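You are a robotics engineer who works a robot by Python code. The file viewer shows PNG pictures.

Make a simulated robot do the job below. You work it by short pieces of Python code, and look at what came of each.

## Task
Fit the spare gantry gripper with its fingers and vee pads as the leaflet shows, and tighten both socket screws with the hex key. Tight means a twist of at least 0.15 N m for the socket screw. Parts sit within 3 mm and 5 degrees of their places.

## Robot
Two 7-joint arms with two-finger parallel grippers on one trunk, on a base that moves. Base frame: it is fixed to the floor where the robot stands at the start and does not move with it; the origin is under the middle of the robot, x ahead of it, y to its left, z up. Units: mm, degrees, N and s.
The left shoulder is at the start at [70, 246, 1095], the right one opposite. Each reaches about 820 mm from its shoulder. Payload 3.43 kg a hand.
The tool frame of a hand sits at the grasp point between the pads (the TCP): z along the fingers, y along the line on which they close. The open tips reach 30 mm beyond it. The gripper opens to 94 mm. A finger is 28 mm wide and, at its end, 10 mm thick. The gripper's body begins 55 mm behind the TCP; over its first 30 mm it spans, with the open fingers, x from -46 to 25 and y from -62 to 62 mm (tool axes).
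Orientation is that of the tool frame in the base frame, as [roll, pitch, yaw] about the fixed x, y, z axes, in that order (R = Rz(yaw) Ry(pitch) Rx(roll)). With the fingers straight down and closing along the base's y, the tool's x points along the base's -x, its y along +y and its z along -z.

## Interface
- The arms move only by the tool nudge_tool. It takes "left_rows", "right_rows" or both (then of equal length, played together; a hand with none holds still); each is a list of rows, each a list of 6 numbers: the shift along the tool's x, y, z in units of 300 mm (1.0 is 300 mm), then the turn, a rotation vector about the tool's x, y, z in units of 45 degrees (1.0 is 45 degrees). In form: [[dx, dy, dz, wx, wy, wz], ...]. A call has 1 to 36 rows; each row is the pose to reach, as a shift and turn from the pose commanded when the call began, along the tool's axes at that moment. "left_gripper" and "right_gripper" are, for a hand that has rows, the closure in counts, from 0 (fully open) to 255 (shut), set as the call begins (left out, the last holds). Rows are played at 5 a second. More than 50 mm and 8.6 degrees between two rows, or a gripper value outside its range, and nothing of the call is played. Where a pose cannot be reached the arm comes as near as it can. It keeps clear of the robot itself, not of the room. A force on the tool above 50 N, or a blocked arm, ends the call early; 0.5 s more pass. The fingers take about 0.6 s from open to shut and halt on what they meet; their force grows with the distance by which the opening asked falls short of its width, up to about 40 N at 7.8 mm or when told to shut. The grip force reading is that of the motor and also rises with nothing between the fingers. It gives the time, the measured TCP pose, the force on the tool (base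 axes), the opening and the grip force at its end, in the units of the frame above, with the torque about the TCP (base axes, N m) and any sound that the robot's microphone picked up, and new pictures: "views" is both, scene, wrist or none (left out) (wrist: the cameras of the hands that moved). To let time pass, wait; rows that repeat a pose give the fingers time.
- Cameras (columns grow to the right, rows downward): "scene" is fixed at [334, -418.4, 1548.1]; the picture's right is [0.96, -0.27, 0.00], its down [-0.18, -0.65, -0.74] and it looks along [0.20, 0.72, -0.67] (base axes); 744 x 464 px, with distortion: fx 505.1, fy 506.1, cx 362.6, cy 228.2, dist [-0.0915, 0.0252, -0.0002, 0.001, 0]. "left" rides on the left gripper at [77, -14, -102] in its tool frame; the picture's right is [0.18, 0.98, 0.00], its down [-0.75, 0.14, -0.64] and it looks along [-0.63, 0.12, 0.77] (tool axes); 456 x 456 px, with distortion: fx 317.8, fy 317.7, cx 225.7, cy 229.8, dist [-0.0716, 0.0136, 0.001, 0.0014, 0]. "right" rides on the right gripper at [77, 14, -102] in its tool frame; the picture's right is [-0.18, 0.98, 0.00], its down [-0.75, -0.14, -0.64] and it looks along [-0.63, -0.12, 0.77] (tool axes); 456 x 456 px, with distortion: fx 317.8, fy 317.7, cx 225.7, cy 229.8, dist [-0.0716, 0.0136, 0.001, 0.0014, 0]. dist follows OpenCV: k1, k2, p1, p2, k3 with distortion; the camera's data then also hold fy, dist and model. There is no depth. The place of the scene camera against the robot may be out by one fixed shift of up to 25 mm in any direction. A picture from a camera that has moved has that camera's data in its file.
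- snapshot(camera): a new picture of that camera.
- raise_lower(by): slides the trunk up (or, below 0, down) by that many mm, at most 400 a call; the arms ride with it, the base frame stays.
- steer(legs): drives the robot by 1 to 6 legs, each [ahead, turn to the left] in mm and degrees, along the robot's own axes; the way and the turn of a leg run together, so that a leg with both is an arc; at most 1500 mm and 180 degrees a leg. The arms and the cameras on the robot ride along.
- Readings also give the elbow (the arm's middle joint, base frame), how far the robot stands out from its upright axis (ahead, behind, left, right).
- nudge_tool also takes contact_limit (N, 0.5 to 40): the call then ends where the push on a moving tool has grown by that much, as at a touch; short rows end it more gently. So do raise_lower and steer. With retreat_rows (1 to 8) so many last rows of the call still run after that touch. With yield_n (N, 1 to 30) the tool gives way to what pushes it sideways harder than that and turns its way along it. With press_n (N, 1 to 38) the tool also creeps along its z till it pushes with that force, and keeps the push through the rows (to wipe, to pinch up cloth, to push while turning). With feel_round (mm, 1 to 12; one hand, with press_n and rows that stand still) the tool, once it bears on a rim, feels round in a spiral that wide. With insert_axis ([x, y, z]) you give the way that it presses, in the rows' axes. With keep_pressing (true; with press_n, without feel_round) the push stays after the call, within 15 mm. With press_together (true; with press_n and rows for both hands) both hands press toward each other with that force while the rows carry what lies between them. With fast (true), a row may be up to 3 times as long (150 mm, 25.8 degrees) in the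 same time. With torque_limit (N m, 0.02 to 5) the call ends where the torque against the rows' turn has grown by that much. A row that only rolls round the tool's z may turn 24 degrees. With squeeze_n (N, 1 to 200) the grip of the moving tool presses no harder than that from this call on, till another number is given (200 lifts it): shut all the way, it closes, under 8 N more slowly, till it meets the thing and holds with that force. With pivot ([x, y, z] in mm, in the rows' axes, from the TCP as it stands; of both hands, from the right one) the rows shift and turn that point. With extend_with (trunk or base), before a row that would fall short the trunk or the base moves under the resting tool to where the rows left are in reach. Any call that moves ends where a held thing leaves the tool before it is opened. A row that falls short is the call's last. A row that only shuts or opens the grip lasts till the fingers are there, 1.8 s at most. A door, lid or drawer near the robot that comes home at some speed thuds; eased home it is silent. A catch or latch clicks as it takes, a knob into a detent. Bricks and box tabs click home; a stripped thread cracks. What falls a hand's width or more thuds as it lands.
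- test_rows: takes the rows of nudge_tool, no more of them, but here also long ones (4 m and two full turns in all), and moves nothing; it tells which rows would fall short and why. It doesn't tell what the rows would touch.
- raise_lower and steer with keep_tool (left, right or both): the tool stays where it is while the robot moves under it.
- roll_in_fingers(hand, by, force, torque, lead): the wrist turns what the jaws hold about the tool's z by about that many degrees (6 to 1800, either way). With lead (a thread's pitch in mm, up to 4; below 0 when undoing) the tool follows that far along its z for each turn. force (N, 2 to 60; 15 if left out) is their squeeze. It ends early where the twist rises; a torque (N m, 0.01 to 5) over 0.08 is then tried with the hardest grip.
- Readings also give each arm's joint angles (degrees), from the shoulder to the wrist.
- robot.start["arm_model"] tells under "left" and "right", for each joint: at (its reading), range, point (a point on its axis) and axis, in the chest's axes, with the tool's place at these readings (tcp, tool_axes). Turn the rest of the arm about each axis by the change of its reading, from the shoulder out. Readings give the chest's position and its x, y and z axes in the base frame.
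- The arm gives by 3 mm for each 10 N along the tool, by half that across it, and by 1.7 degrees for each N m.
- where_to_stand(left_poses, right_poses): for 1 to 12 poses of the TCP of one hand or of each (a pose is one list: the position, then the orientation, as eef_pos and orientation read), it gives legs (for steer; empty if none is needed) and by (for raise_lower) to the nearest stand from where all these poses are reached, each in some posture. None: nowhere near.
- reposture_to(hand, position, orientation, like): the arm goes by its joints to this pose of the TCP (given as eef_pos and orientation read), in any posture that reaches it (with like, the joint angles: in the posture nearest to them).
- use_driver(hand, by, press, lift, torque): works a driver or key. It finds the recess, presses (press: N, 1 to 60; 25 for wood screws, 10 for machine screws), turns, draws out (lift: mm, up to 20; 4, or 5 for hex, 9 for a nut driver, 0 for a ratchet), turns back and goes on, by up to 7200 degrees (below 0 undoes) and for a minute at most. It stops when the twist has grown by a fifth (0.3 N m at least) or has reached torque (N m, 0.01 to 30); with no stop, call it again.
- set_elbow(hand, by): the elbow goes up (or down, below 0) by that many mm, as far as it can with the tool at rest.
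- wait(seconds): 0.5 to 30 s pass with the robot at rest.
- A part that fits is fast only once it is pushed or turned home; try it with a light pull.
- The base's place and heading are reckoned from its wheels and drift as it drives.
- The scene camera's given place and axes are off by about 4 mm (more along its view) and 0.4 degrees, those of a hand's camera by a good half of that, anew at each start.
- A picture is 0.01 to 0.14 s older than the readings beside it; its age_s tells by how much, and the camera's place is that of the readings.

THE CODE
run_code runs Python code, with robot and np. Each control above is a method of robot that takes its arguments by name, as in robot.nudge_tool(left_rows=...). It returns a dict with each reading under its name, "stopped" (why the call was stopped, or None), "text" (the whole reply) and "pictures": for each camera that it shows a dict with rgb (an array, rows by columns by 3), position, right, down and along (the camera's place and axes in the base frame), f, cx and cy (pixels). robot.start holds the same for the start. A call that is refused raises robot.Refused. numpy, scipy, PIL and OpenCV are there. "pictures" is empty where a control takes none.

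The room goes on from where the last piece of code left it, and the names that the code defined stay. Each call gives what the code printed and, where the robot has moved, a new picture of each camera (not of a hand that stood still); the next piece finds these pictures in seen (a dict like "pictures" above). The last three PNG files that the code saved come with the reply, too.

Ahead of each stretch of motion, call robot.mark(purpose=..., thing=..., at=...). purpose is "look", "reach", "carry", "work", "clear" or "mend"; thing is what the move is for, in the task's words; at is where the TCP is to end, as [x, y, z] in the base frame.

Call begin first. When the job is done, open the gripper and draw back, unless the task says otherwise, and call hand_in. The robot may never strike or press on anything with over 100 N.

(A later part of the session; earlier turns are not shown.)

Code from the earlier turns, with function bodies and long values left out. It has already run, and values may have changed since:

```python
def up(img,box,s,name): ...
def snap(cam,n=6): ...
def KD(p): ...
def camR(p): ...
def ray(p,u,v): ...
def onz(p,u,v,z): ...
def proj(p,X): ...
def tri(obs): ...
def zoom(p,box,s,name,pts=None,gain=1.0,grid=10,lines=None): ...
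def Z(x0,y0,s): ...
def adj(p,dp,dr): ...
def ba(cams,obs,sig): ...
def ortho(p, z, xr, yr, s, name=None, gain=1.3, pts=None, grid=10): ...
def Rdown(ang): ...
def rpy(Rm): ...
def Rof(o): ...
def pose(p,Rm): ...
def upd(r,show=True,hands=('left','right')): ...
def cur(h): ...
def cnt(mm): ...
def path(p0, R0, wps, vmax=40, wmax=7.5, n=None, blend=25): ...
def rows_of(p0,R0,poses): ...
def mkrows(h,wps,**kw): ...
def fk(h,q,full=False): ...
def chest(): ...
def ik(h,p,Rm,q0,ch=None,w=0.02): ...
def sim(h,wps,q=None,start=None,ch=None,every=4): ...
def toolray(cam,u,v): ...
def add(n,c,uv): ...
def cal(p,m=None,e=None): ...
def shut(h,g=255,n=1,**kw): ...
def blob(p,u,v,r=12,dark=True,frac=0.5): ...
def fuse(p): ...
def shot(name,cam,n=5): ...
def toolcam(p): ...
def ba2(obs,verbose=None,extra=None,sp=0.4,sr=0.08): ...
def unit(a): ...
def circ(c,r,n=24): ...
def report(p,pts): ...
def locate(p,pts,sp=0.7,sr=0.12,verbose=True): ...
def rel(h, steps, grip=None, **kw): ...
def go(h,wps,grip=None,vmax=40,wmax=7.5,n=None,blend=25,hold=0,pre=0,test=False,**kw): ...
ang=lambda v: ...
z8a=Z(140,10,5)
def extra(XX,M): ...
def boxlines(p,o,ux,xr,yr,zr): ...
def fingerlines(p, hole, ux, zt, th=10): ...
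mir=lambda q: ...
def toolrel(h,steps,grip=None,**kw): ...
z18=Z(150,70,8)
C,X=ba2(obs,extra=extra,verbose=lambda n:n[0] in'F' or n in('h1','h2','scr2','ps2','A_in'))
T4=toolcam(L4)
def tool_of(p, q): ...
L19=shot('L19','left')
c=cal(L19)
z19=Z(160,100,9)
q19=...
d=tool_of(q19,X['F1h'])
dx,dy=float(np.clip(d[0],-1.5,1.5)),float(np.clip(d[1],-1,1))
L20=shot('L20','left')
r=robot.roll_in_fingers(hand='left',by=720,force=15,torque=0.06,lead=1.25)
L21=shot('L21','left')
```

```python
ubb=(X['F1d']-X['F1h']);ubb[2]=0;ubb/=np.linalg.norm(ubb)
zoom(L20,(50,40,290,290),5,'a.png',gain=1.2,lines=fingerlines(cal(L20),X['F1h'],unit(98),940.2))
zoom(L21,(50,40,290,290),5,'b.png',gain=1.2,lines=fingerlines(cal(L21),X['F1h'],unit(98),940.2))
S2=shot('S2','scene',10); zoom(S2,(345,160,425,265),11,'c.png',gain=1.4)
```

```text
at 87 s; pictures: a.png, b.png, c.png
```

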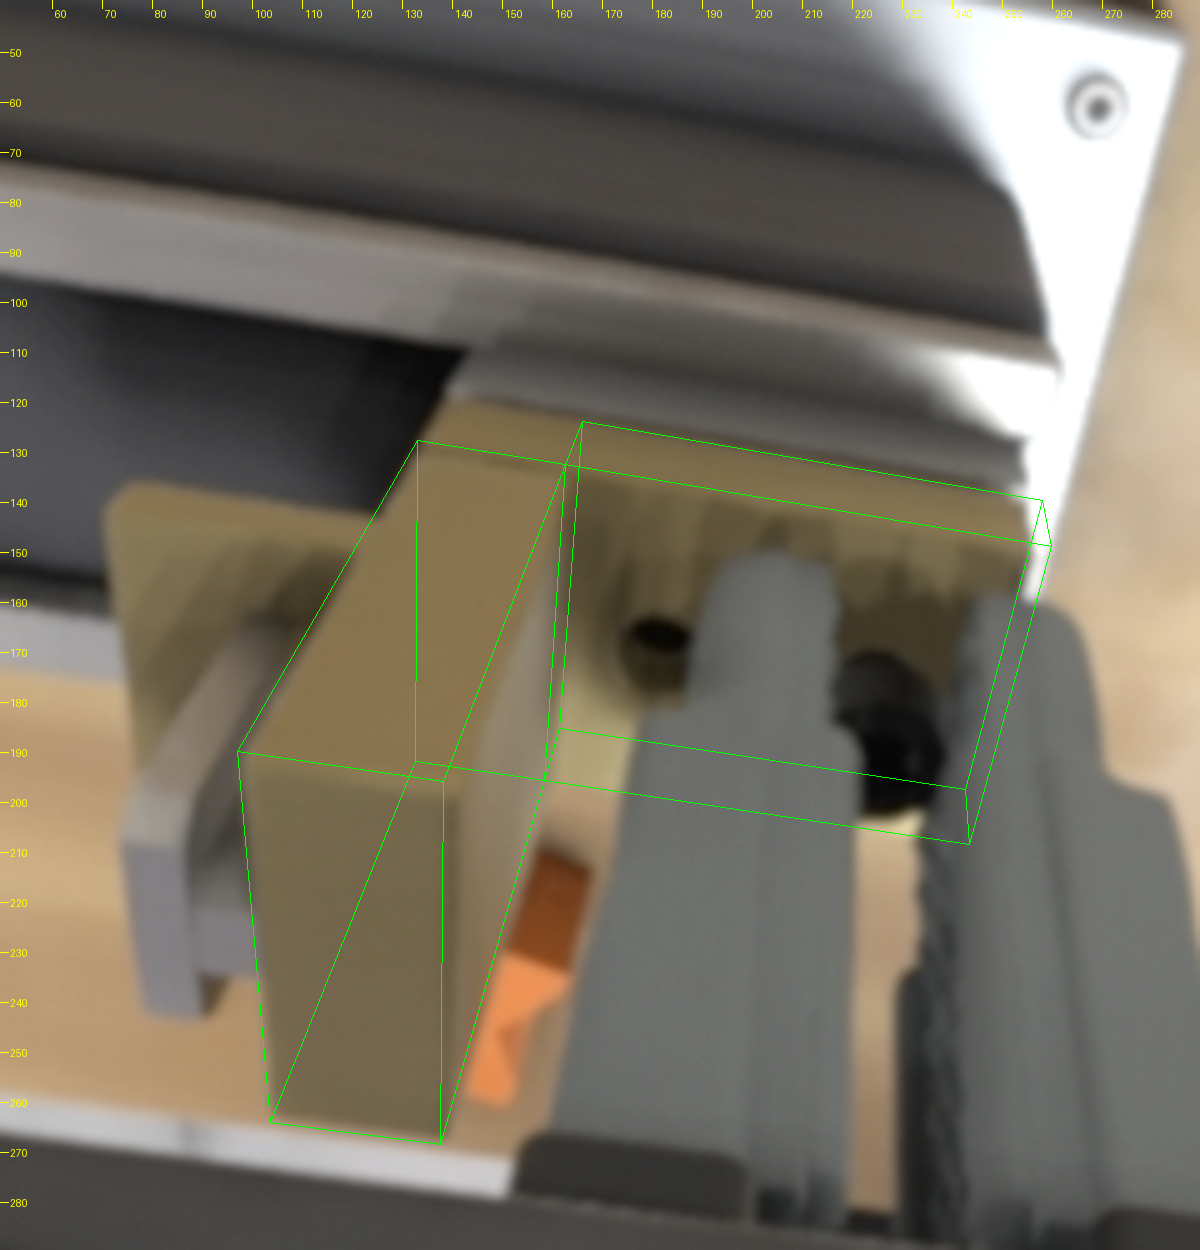

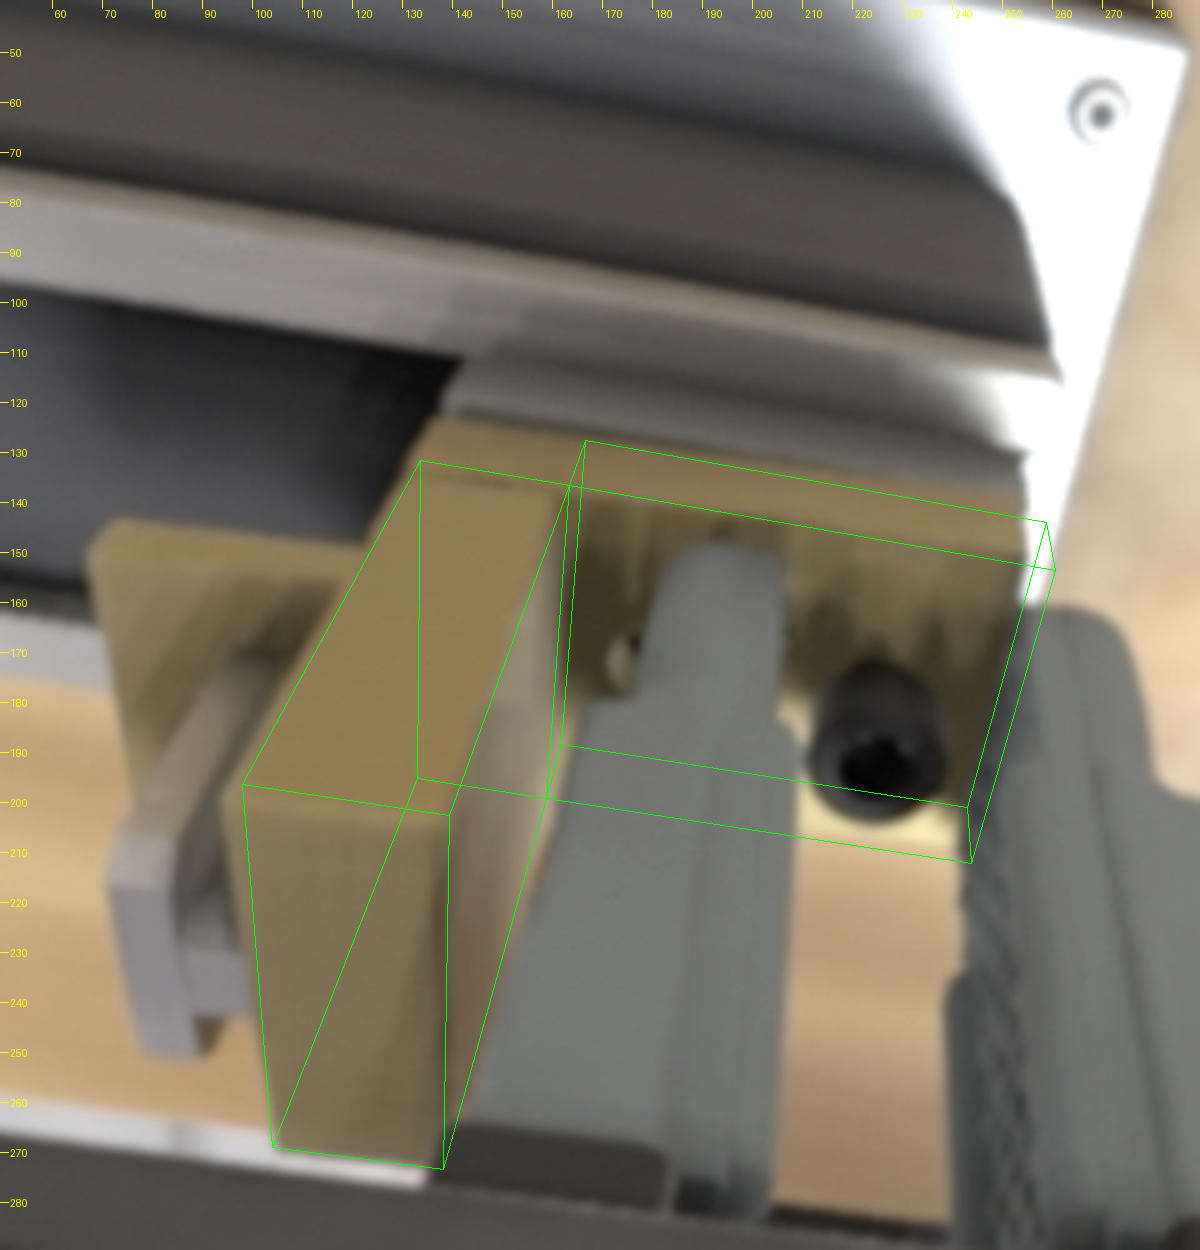

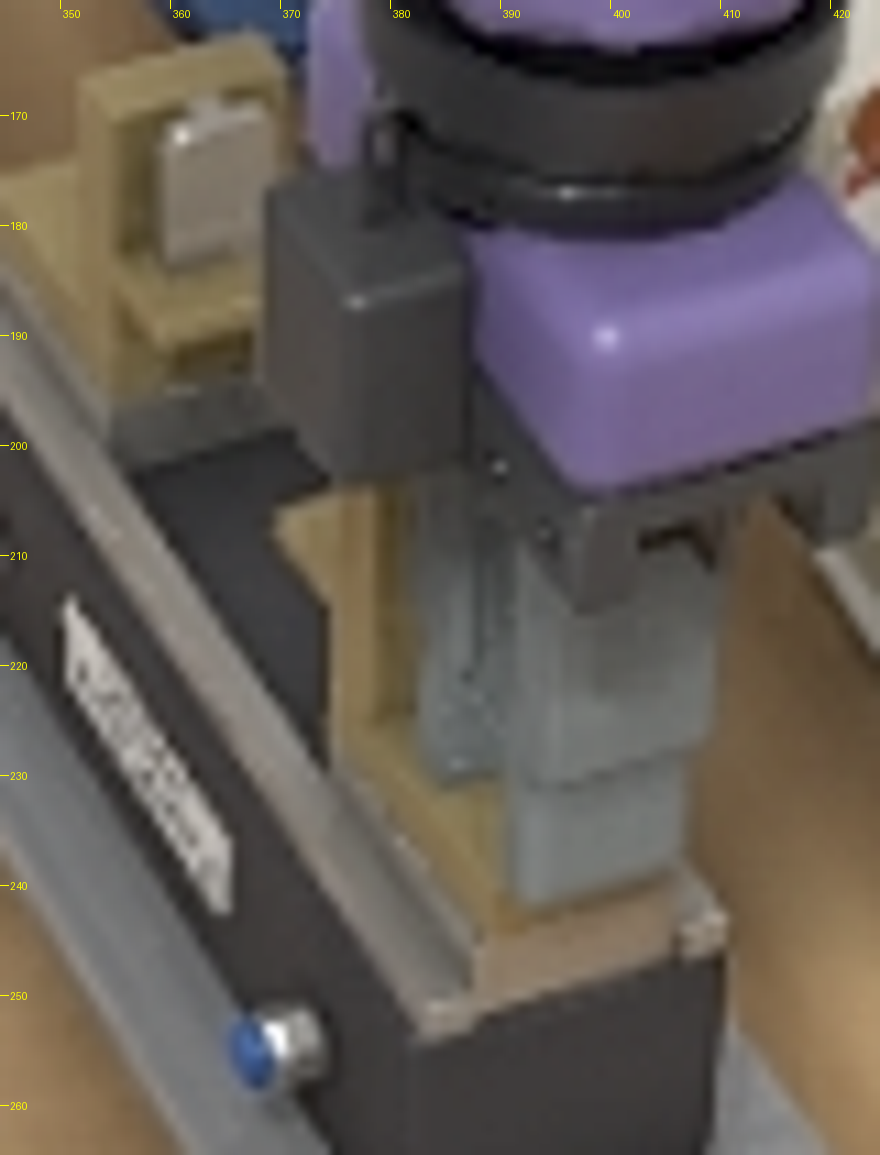

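```python
robot.mark(purpose='clear',thing='first socket screw',at=[571,176,1020])
r=rel('left',[[0,-0.5,5],[0,-1.5,18],[0,-4,36],[0,-6,48]])
L22=shot('L22','left'); zoom(L22,(90,30,290,230),6,'a.png',gain=1.1,pts=proj(cal(L22),[X['F1h'],X['F1d'],X['F1e'],X['ps2']]))
```

```text
t 88.1 stopped: None
  left [570.7, 172.7, 1019.0] [-179.9, 0.2, 8.0] F [-0.2, -0.7, 0.8] T [0.01, -0.02, -0.02] open 19.8 grip 0.1
   q [119.5, 31.5, 65.2, 79.1, 82.6, 105.8, 16.1] elbow [302.4, 373.9, 1210.1]
  out [673.0, 272.0, 453.0, 448.0] chest [0.2, -0.1, 1092.7] {}
at 88 s; pictures: scene, left, a.png
```

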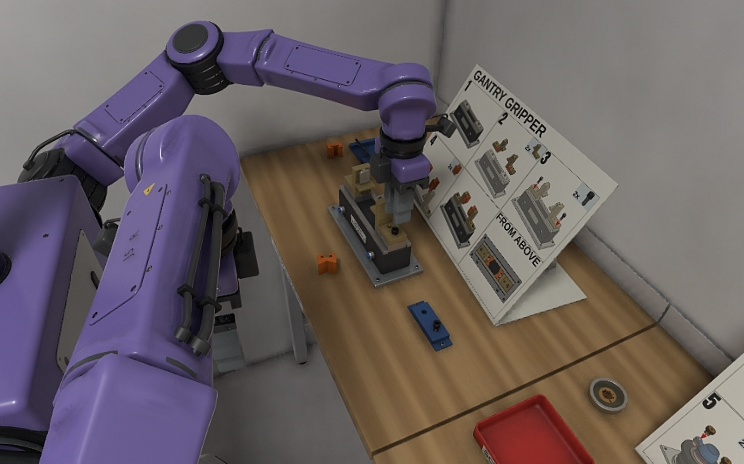

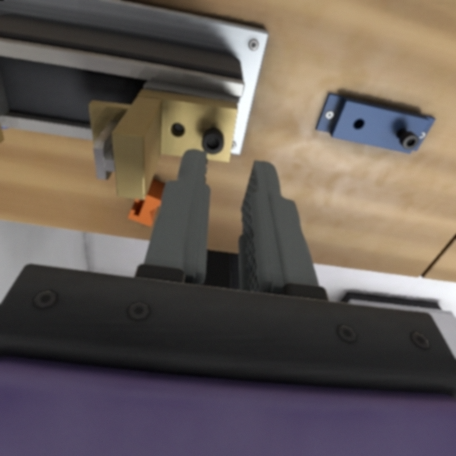

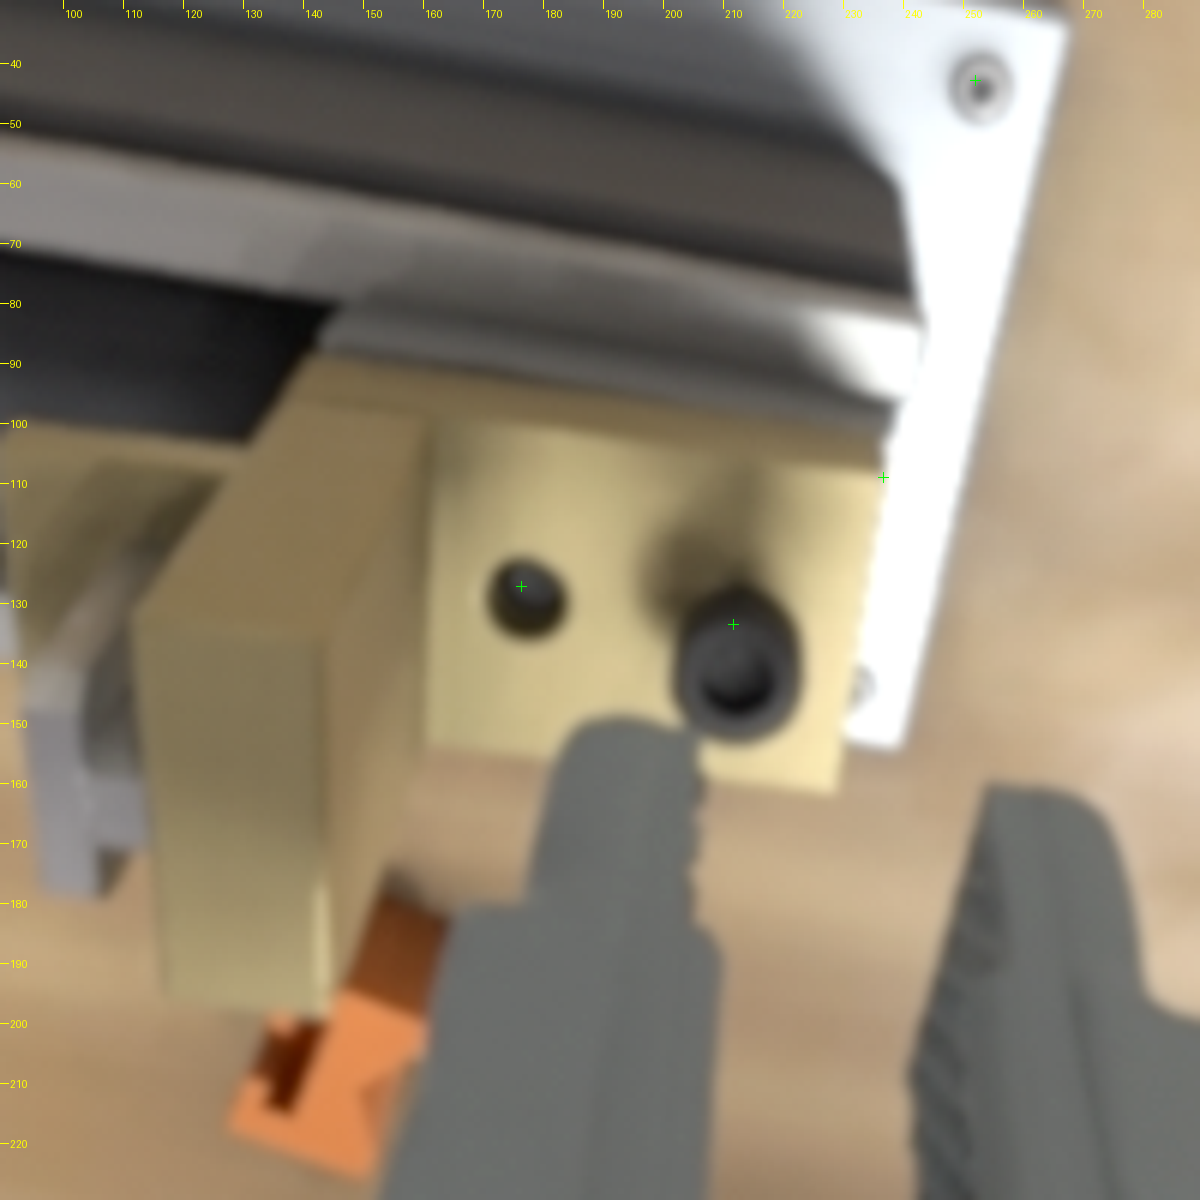

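```python
z22=Z(90,30,6)
q22=locate(L22,[(X['ps2'],z22(982,89)),(X['hold_s2'],blob(L22,329,114,3,frac=0.4)[0]),(X['scr2'],(408.8,141.3))],sr=0.08,sp=0.5)
P=lambda uv,z: onz(q22,*z22(*uv),z)
a,b,c_,d_=P((886,473),940.2),P((430,412),940.2),P((837,796),940.2),P((426,748),940.2)
print(ang(b-a),ang(d_-c_),ang(a-c_)+90,'dowel hole',P((527,598),940.2),X['F1d'])
print('upright top',[P(u,990.2).round(1) for u in((133,618),(328,643),(332,1018),(165,995))], 'nominal',(X['F1h']+unit(98)*37.5).round(1))
print('rail edge',ang(P((0,245),921)-P((345,305),921)))
for z in (950,951,952,953): print(z,P((738,680),z))
```

```text
err [ 0.54  0.68  0.2   0.06 -0.05  0.07] res [[-0.3, 0.1], [-0.4, -0.3], [0.5, -0.0]] tcp [ 571.02  173.68 1019.77] [-179.86    0.13    8.14]
100.84332256382831 101.17395490779163 101.52576412068923 dowel hole [567.10864392 202.04264471 940.2       ] [567.41998571 202.01899009 940.2274573 ]
upright top [array([578.9, 227.8, 990.2]), array([581.4, 214. , 990.2]), array([548.9, 208.1, 990.2]), array([546.8, 221.6, 990.2])] nominal [565.  218.4 940.2]
rail edge 97.91946427712621
950 [569.86534948 180.92028723 950.        ]
951 [570.3162977  181.02726122 951.        ]
952 [570.76724592 181.13423521 952.        ]
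953 [571.21819413 181.2412092  953.        ]
at 88 s; pictures: none, as the robot has not moved
```

```python
robot.mark(purpose='mend',thing='first finger',at=[565.4,218,1003])
wps=[([568,192,1036],Rdown(50)),([565.4,218,1034],Rdown(98)),([565.4,218,1004],Rdown(98))]
r=go('left',wps,grip=cnt(52),vmax=16,blend=8,hold=1)
L23=shot('L23','left'); zoom(L23,(140,80,330,270),6,'a.png',gain=1.1,pts=proj(T4,[[x,y,14] for x in(-6.5,6.5) for y in(-17,17)]))
```

```text
t 91.6 stopped: None
  left [565.6, 219.6, 1005.5] [179.8, 0.2, 97.9] F [0.9, -0.7, -0.4] T [0.0, 0.0, -0.02] open 52.0 grip 0.1
   q [118.3, 39.3, 65.9, 83.3, 78.4, 106.1, 103.2] elbow [290.4, 411.0, 1195.9]
  out [617.0, 272.0, 487.0, 448.0] chest [0.4, 0.0, 1092.7] {}
at 92 s; pictures: scene, left, a.png
```

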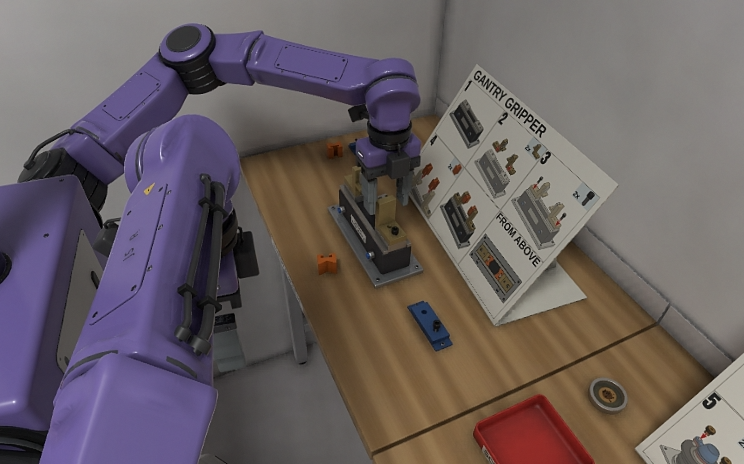

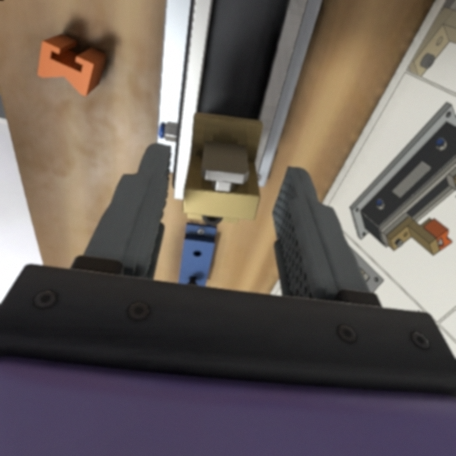

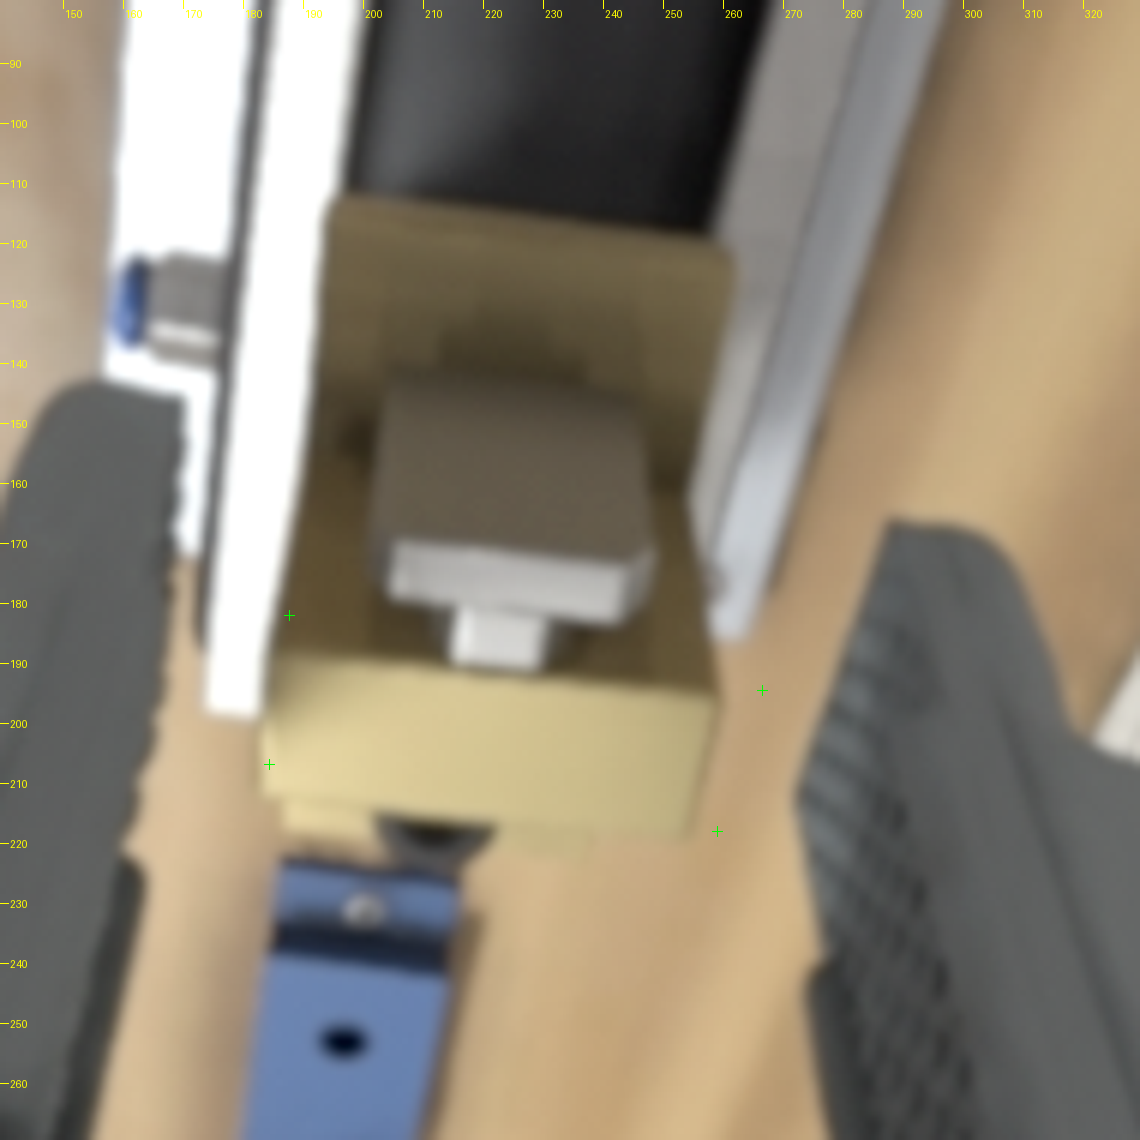

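```python
r=shut('left',cnt(28))
L24=shot('L24','left'); zoom(L24,(140,80,330,270),6,'a.png',gain=1.1,pts=proj(T4,[[x,y,14] for x in(-6.5,6.5) for y in(-17,17)]))
```

```text
t 92.3 stopped: None
  left [565.4, 219.5, 1005.5] [179.8, 0.2, 97.9] F [0.9, -1.1, -0.2] T [-0.02, 0.02, 0.01] open 33.1 grip 23.8
   q [118.3, 39.4, 65.9, 83.3, 78.4, 106.1, 103.3] elbow [290.4, 411.0, 1195.9]
  out [617.0, 272.0, 487.0, 448.0] chest [0.3, 0.0, 1092.7] {}
at 92 s; pictures: scene, left, a.png
```

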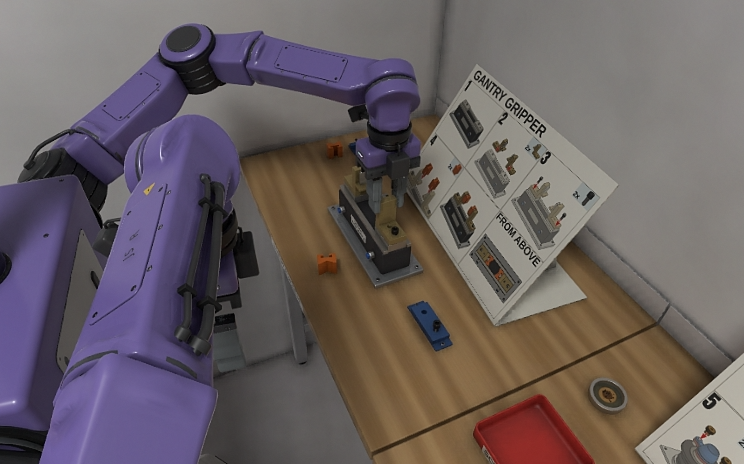

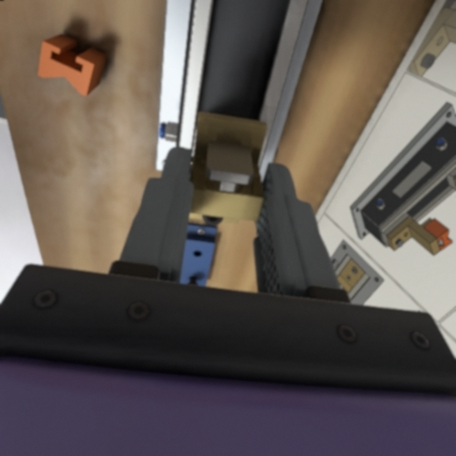

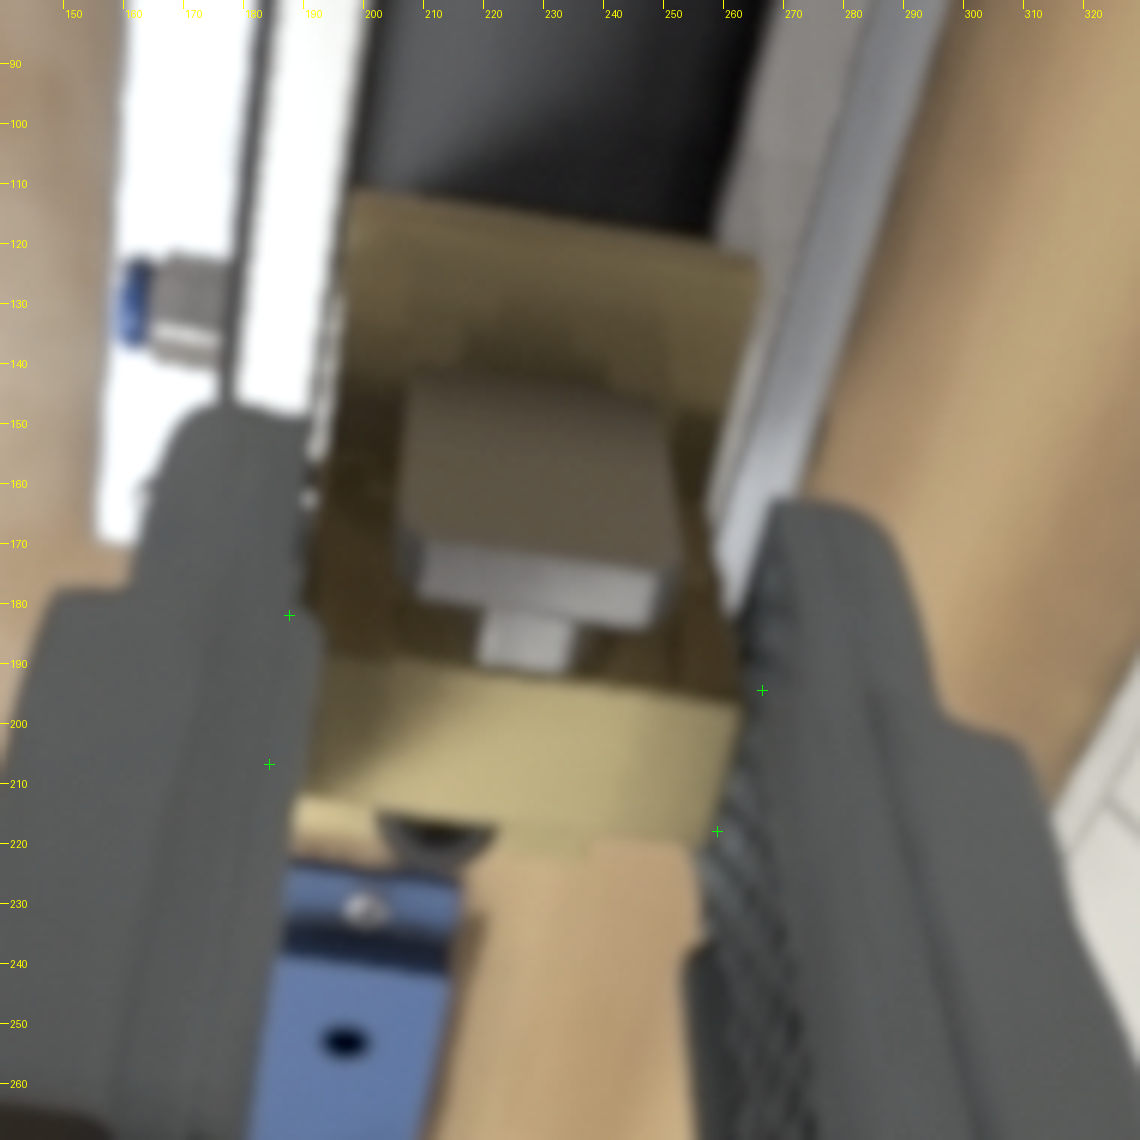

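```python
z24=Z(140,80,6); c=cal(L24); P=lambda uv,z: onz(c,*z24(*uv),z)
def edgefit(p,a,b,z,w=3,n=15):
    # sub-pixel straight edge between two image points; returns base-frame points on plane z
    from scipy.ndimage import map_coordinates
    g=p['rgb'].astype(float); a=np.array(a);b=np.array(b); t=(b-a)/np.linalg.norm(b-a); nn=np.array([-t[1],t[0]]); out=[]
    s=np.arange(-w,w+.01,.1)
    for k in np.linspace(0,1,n):
        q=a+(b-a)*k; pr=np.array([map_coordinates(g[...,ch],[q[1]+s*nn[1],q[0]+s*nn[0]],order=3) for ch in range(3)])
        d=np.linalg.norm(np.gradient(pr,axis=1),axis=0); d=np.clip(d-0.5*d.max(),0,None); out.append(q+nn*(d@s)/d.sum())
    Q=np.array([onz(p,*uv,z) for uv in out]); m=Q.mean(0); v=np.linalg.svd(Q-m)[2][0]
    if v@(Q[-1]-Q[0])<0: v=-v
    return m,ang(v),np.array(out)
print('ledge',edgefit(c,z24(380,190),z24(700,240),956)[:2])
print('top edge',edgefit(c,z24(420,662),z24(730,703),990.2)[:2])
print('rail L',edgefit(c,z24(335,230),z24(367,10),924)[:2],'rail R',edgefit(c,z24(720,215),z24(768,10),924)[:2])
c3=cal(L23); print('before',edgefit(c3,z24(370,194),z24(700,236),956)[:2],edgefit(c3,z24(330,654),z24(700,692),990.2)[:2])
```

```text
ledge (array([559.31570192, 243.40184347, 956.        ]), np.float64(9.646226007231384))
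top edge (array([568.28334198, 223.84283723, 990.2       ]), np.float64(8.705098309904239))
rail L (array([543.65319803, 235.32113146, 924.        ]), np.float64(97.53496243340356)) rail R (array([578.64468209, 247.69715947, 924.        ]), np.float64(98.0194141204938))
before (array([559.15009321, 243.27447767, 956.        ]), np.float64(11.050099937152003)) (array([564.18781958, 223.08182668, 990.2       ]), np.float64(11.631643167282203))
at 92 s; pictures: none, as the robot has not moved
```

```python
robot.mark(purpose='clear',thing='first finger',at=[565.4,219,1038])
r=rel('left',[[0,0,0],[0,0,6],[0,0,20],[0,0,33]],grip=cnt(48))
robot.mark(purpose='reach',thing='second socket screw',at=[593.1,23.1,901])
wps=[([575,150,1040],Rdown(98)),([593.1,23.1,990],Rdown(98)),([593.1,23.1,930],Rdown(98))]
r=go('left',wps,grip=cnt(32),blend=30,hold=1)
L25=shot('L25','left'); zoom(L25,(150,40,310,240),6,'b.png',gain=1.3,pts=proj(cal(L25),[X['scr2'],X['hold_s'],X['hold_s2']]))
```

```text
t 93.8 stopped: None
  left [565.6, 219.9, 1038.6] [179.8, 0.2, 97.9] F [-0.1, -0.2, -0.7] T [0.02, 0.01, 0.0] open 48.3 grip 0.0
   q [121.6, 38.0, 65.8, 80.9, 78.9, 110.3, 100.0] elbow [284.2, 403.3, 1212.5]
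  out [617.0, 272.0, 481.0, 448.0] chest [0.2, -0.1, 1092.7] {}
t 96.1 stopped: None
  left [593.7, 23.5, 929.1] [-179.8, -0.2, 98.0] F [0.3, 0.0, 0.4] T [0.0, 0.01, 0.03] open 32.2 grip 0.0
   q [103.6, 7.4, 71.1, 60.2, 79.8, 99.4, 116.5] elbow [354.6, 255.4, 1153.3]
  out [646.0, 272.0, 333.0, 448.0] chest [0.4, -0.2, 1092.7] {}
at 96 s; pictures: scene, left, b.png
```

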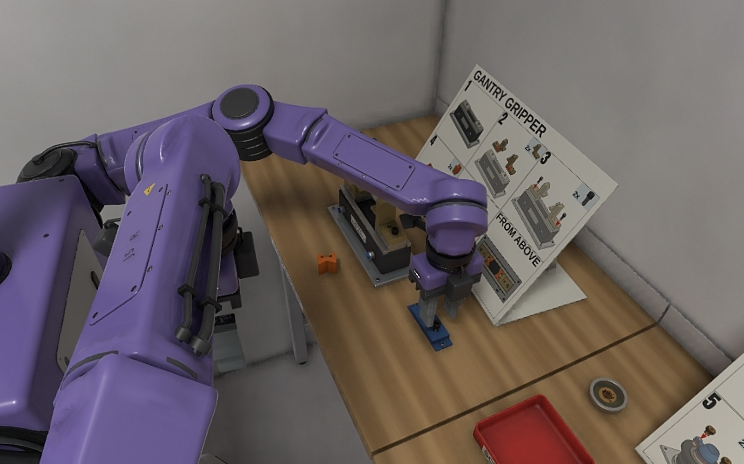

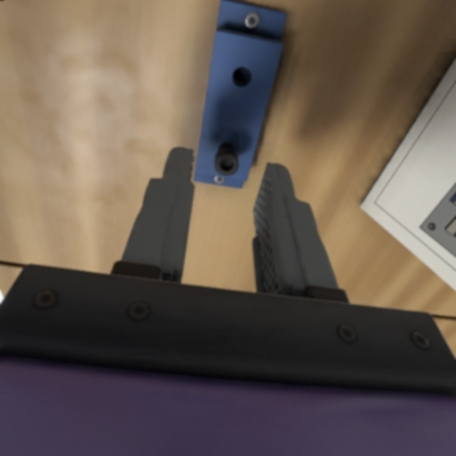

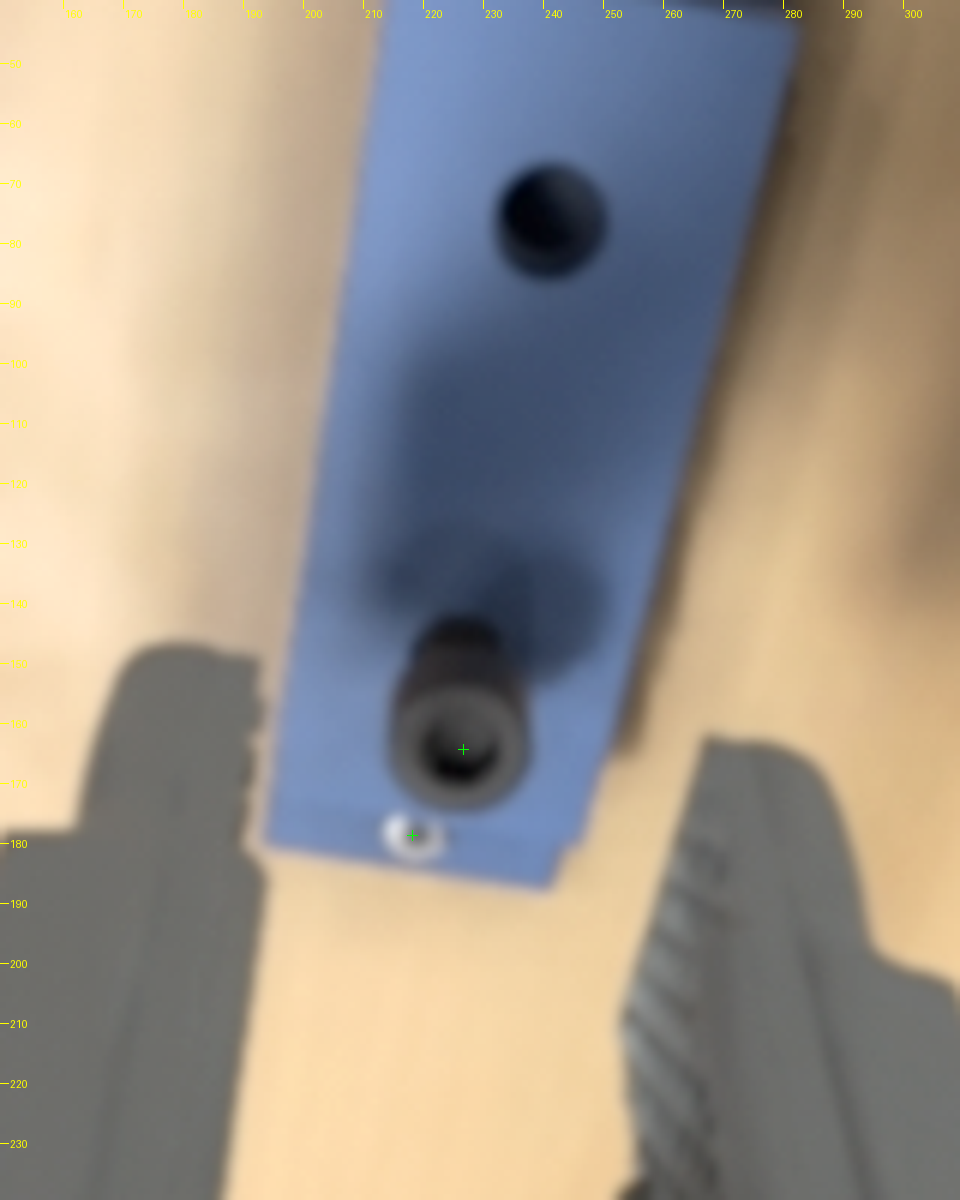

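```python
s=onz(T4,*Z(150,40,6)(460,747),L25['tcp'][2]-880.7); print(s)
dz=s[2]-20.3
r=toolrel('left',[[s[0]*k,s[1]*k,dz*f] for k,f in((.5,.28),(1,.62),(1,.86),(1,.97),(1,1))])
L26=shot('L26','left')
zoom(L26,(180,140,280,230),9,'a.png',gain=1.3,pts=proj(T4,circ([0,0,L26['tcp'][2]-880.7],6.5,12)+[[0,0,L26['tcp'][2]-880.7]]))
```

```text
[-0.36833342  0.76135274 48.13116681]
t 97.4 stopped: None
  left [593.6, 23.8, 900.0] [-179.8, -0.2, 98.0] F [0.6, -0.6, -0.9] T [0.01, 0.0, 0.0] open 32.2 grip 0.1
   q [100.6, 7.2, 70.7, 59.7, 79.1, 96.5, 117.9] elbow [357.6, 257.4, 1137.0]
  out [648.0, 272.0, 332.0, 448.0] chest [0.4, -0.1, 1092.7] {}
at 97 s; pictures: scene, left, a.png
```

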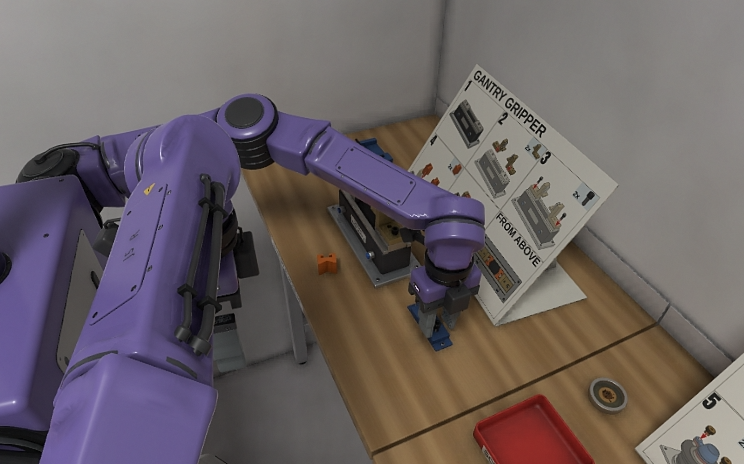

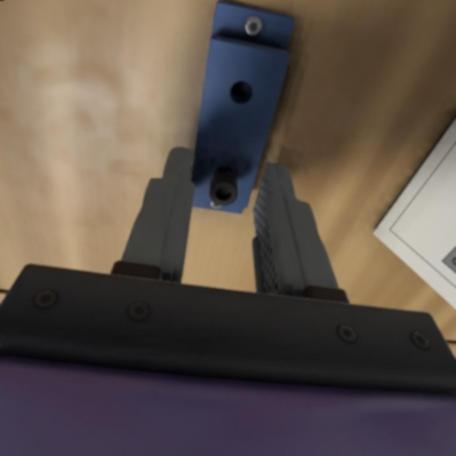

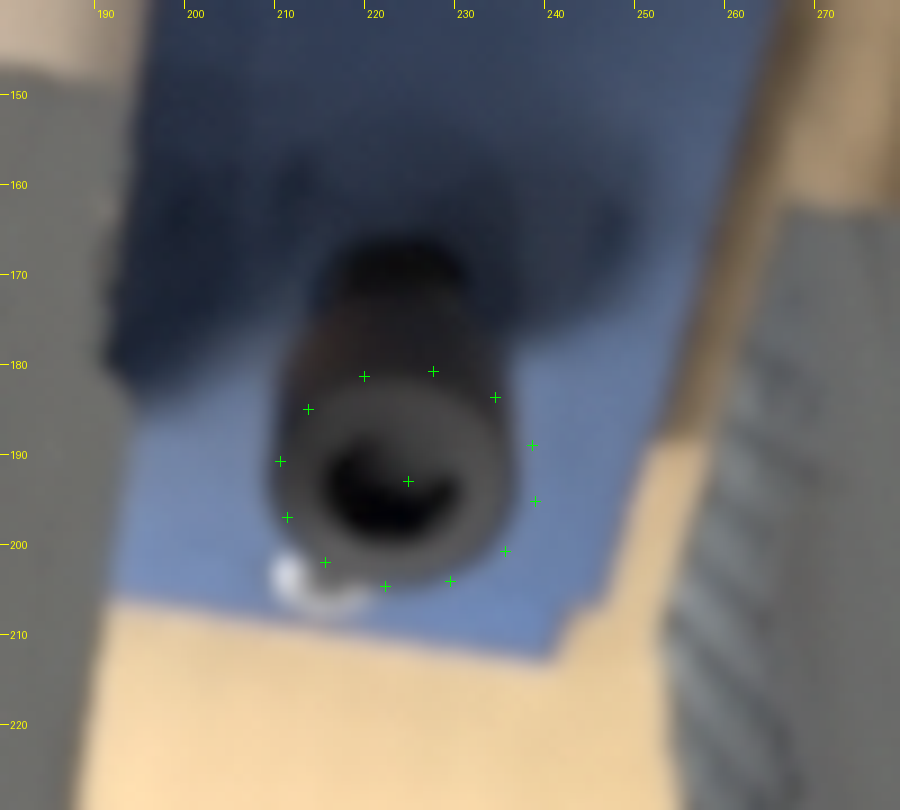

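```python
F2h=onz(C['L14'],*z8a(491,294),940.2); F2d=onz(C['L14'],*z8a(458,467),940.2); print(F2h,F2d,X['h2'])
r=shut('left')
robot.mark(purpose='carry',thing='second socket screw',at=[545.3,359,975])
p0,_=cur('left')
wps=[(p0+[0,0,40],Rdown(98)),([582,105,1058],Rdown(118)),([548,340,1062],Rdown(166)),([545.3,360,1012],Rdown(172))]
q=sim('left',wps,every=5)
r=go('left',wps,vmax=32,blend=18,hold=1)
L27=shot('L27','left')
zoom(L27,(150,70,310,240),8,'b.png',gain=1.2,pts=list(proj(T4,[[0,0,20],[0,0,28],[0,0,46]]))+list(proj(cal(L27),[F2h,F2d])))
```

```text
[544.8411932  358.42692299 940.2       ] [548.01694655 337.45846796 940.2       ] [545.28470433 358.93470006 928.86272436]
t 97.9 stopped: None
  left [593.7, 23.8, 899.7] [-179.8, -0.2, 98.0] F [0.6, 0.5, -0.6] T [0.0, -0.01, 0.02] open 12.1 grip 40.3
   q [100.5, 7.1, 70.7, 59.6, 79.1, 96.5, 117.8] elbow [358.6, 253.8, 1140.1]
  out [648.0, 272.0, 332.0, 448.0] chest [0.4, -0.1, 1092.7] {}
0 [594.  24. 918.] [103.   8.  71.  61.  79.  98. 117.] 0.0 elbow [ 356.  257. 1147.]
5 [ 580.  118. 1057.] [119.  22.  70.  69.  81. 113. 127.] 0.0 elbow [ 320.  328. 1219.]
10 [ 556.  286. 1061.] [126.  46.  64.  82.  75. 116. 147.] 0.0 elbow [ 258.  435. 1211.]
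14 [ 545.  360. 1012.] [123.  56.  62.  85.  71. 112. 160.] 0.0 elbow [ 230.  473. 1181.]
t 101.8 stopped: None
  left [543.8, 360.6, 1013.3] [-179.8, 0.0, 172.0] F [0.4, 0.3, -0.4] T [-0.02, 0.0, 0.0] open 12.1 grip 39.8
   q [123.6, 56.5, 61.6, 85.3, 71.1, 112.2, 159.9] elbow [228.1, 474.6, 1184.8]
  out [593.0, 272.0, 546.0, 448.0] chest [0.2, 0.3, 1092.7] {}
at 102 s; pictures: scene, left, b.png
```

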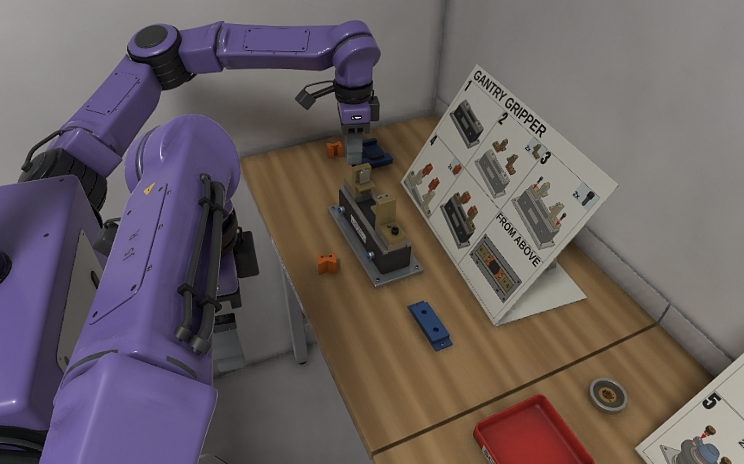

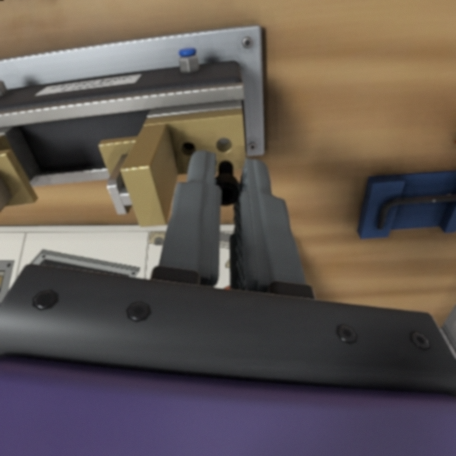

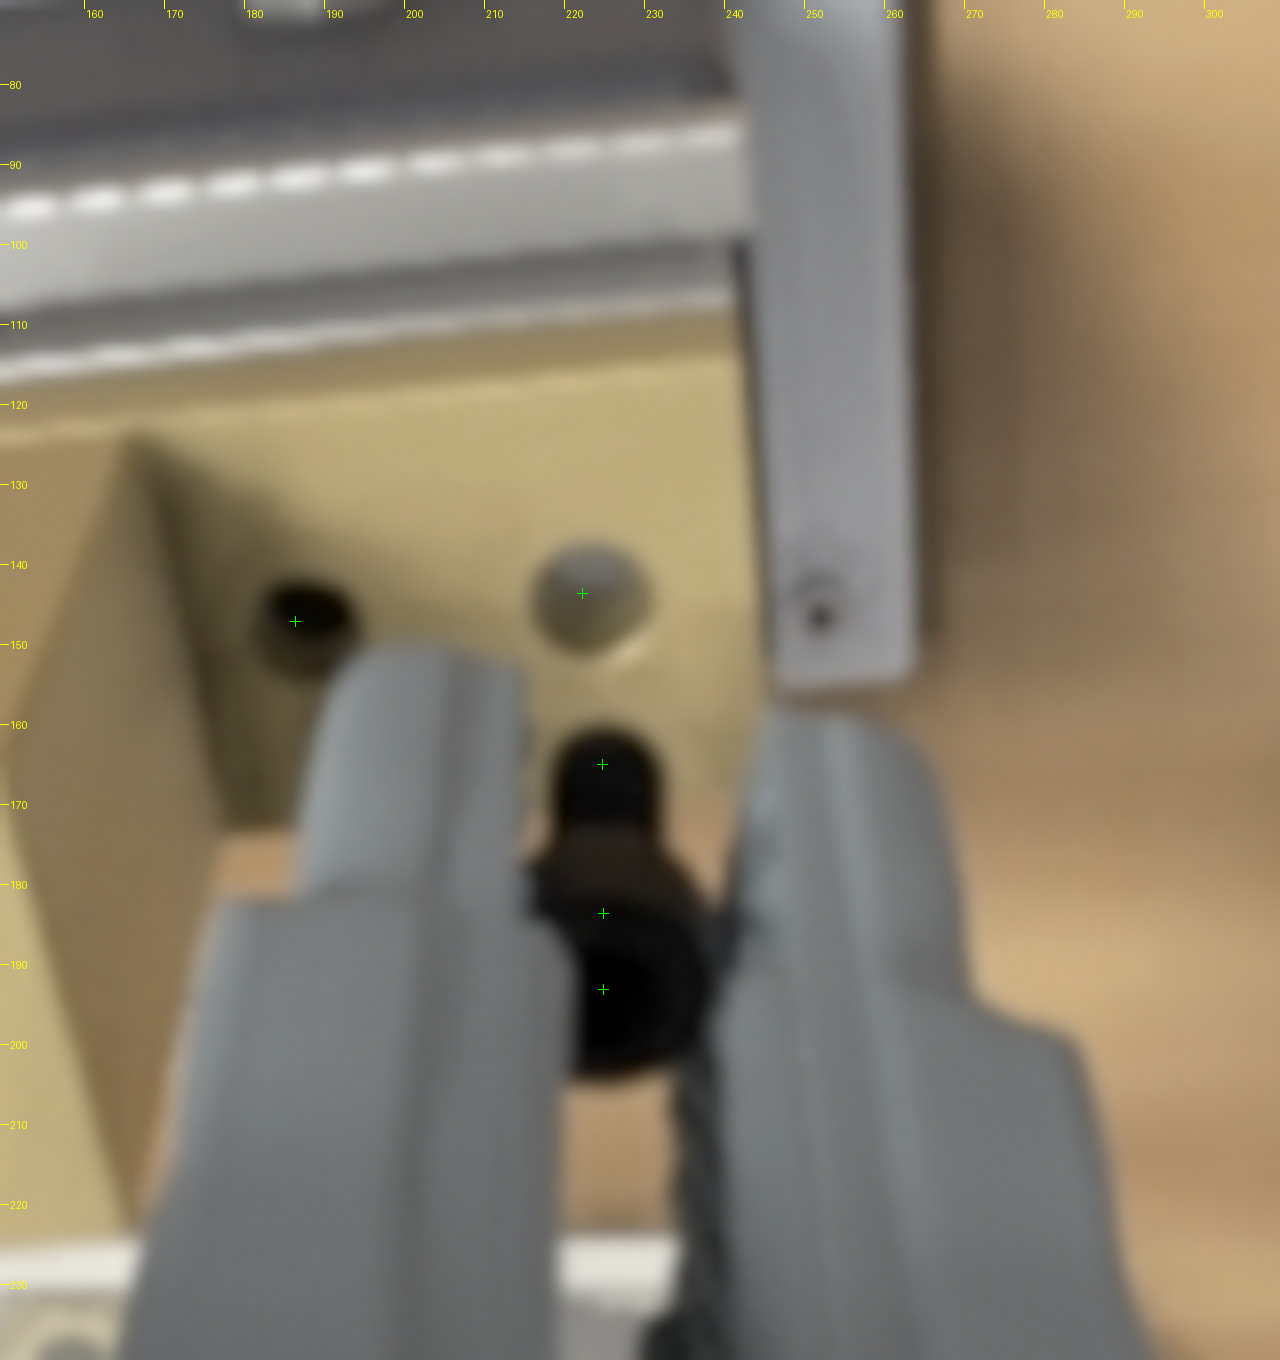

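```python
hq=onz(T4,*z18(592,598),L27['tcp'][2]-940.2); dq=onz(T4,*z18(306,632),L27['tcp'][2]-940.2); tip=onz(T4,225.2,166.9,45.5); print(hq,dq,np.linalg.norm(hq-dq),tip)
d=hq-tip
r=toolrel('left',[[d[0]*k,d[1]*k,z] for k,z in((.5,7),(1,15),(1,20),(1,22),(1,22))])
L28=shot('L28','left')
zoom(L28,(160,100,300,220),9,'a.png',gain=1.2,pts=proj(T4,[[tip[0],tip[1],L28['tcp'][2]-940.2]]))
zoom(L27,(350,160,456,250),12,'b.png',gain=1.5)
```

```text
[-1.24498861 -0.55720921 73.23522914] [ -7.69781734 -20.76172335  73.23522914] 21.20993612513676 [-0.70737476  0.31024736 45.5       ]
t 103.0 stopped: None
  left [544.9, 358.0, 991.3] [-179.8, 0.0, 172.0] F [-1.5, 0.0, -0.1] T [0.0, 0.01, 0.04] open 12.1 grip 40.2
   q [121.1, 57.3, 61.8, 86.7, 71.3, 109.0, 162.2] elbow [231.5, 473.5, 1179.6]
  out [593.0, 272.0, 549.0, 448.0] chest [0.4, 0.0, 1092.7] {}
at 103 s; pictures: scene, left, a.png, b.png
```

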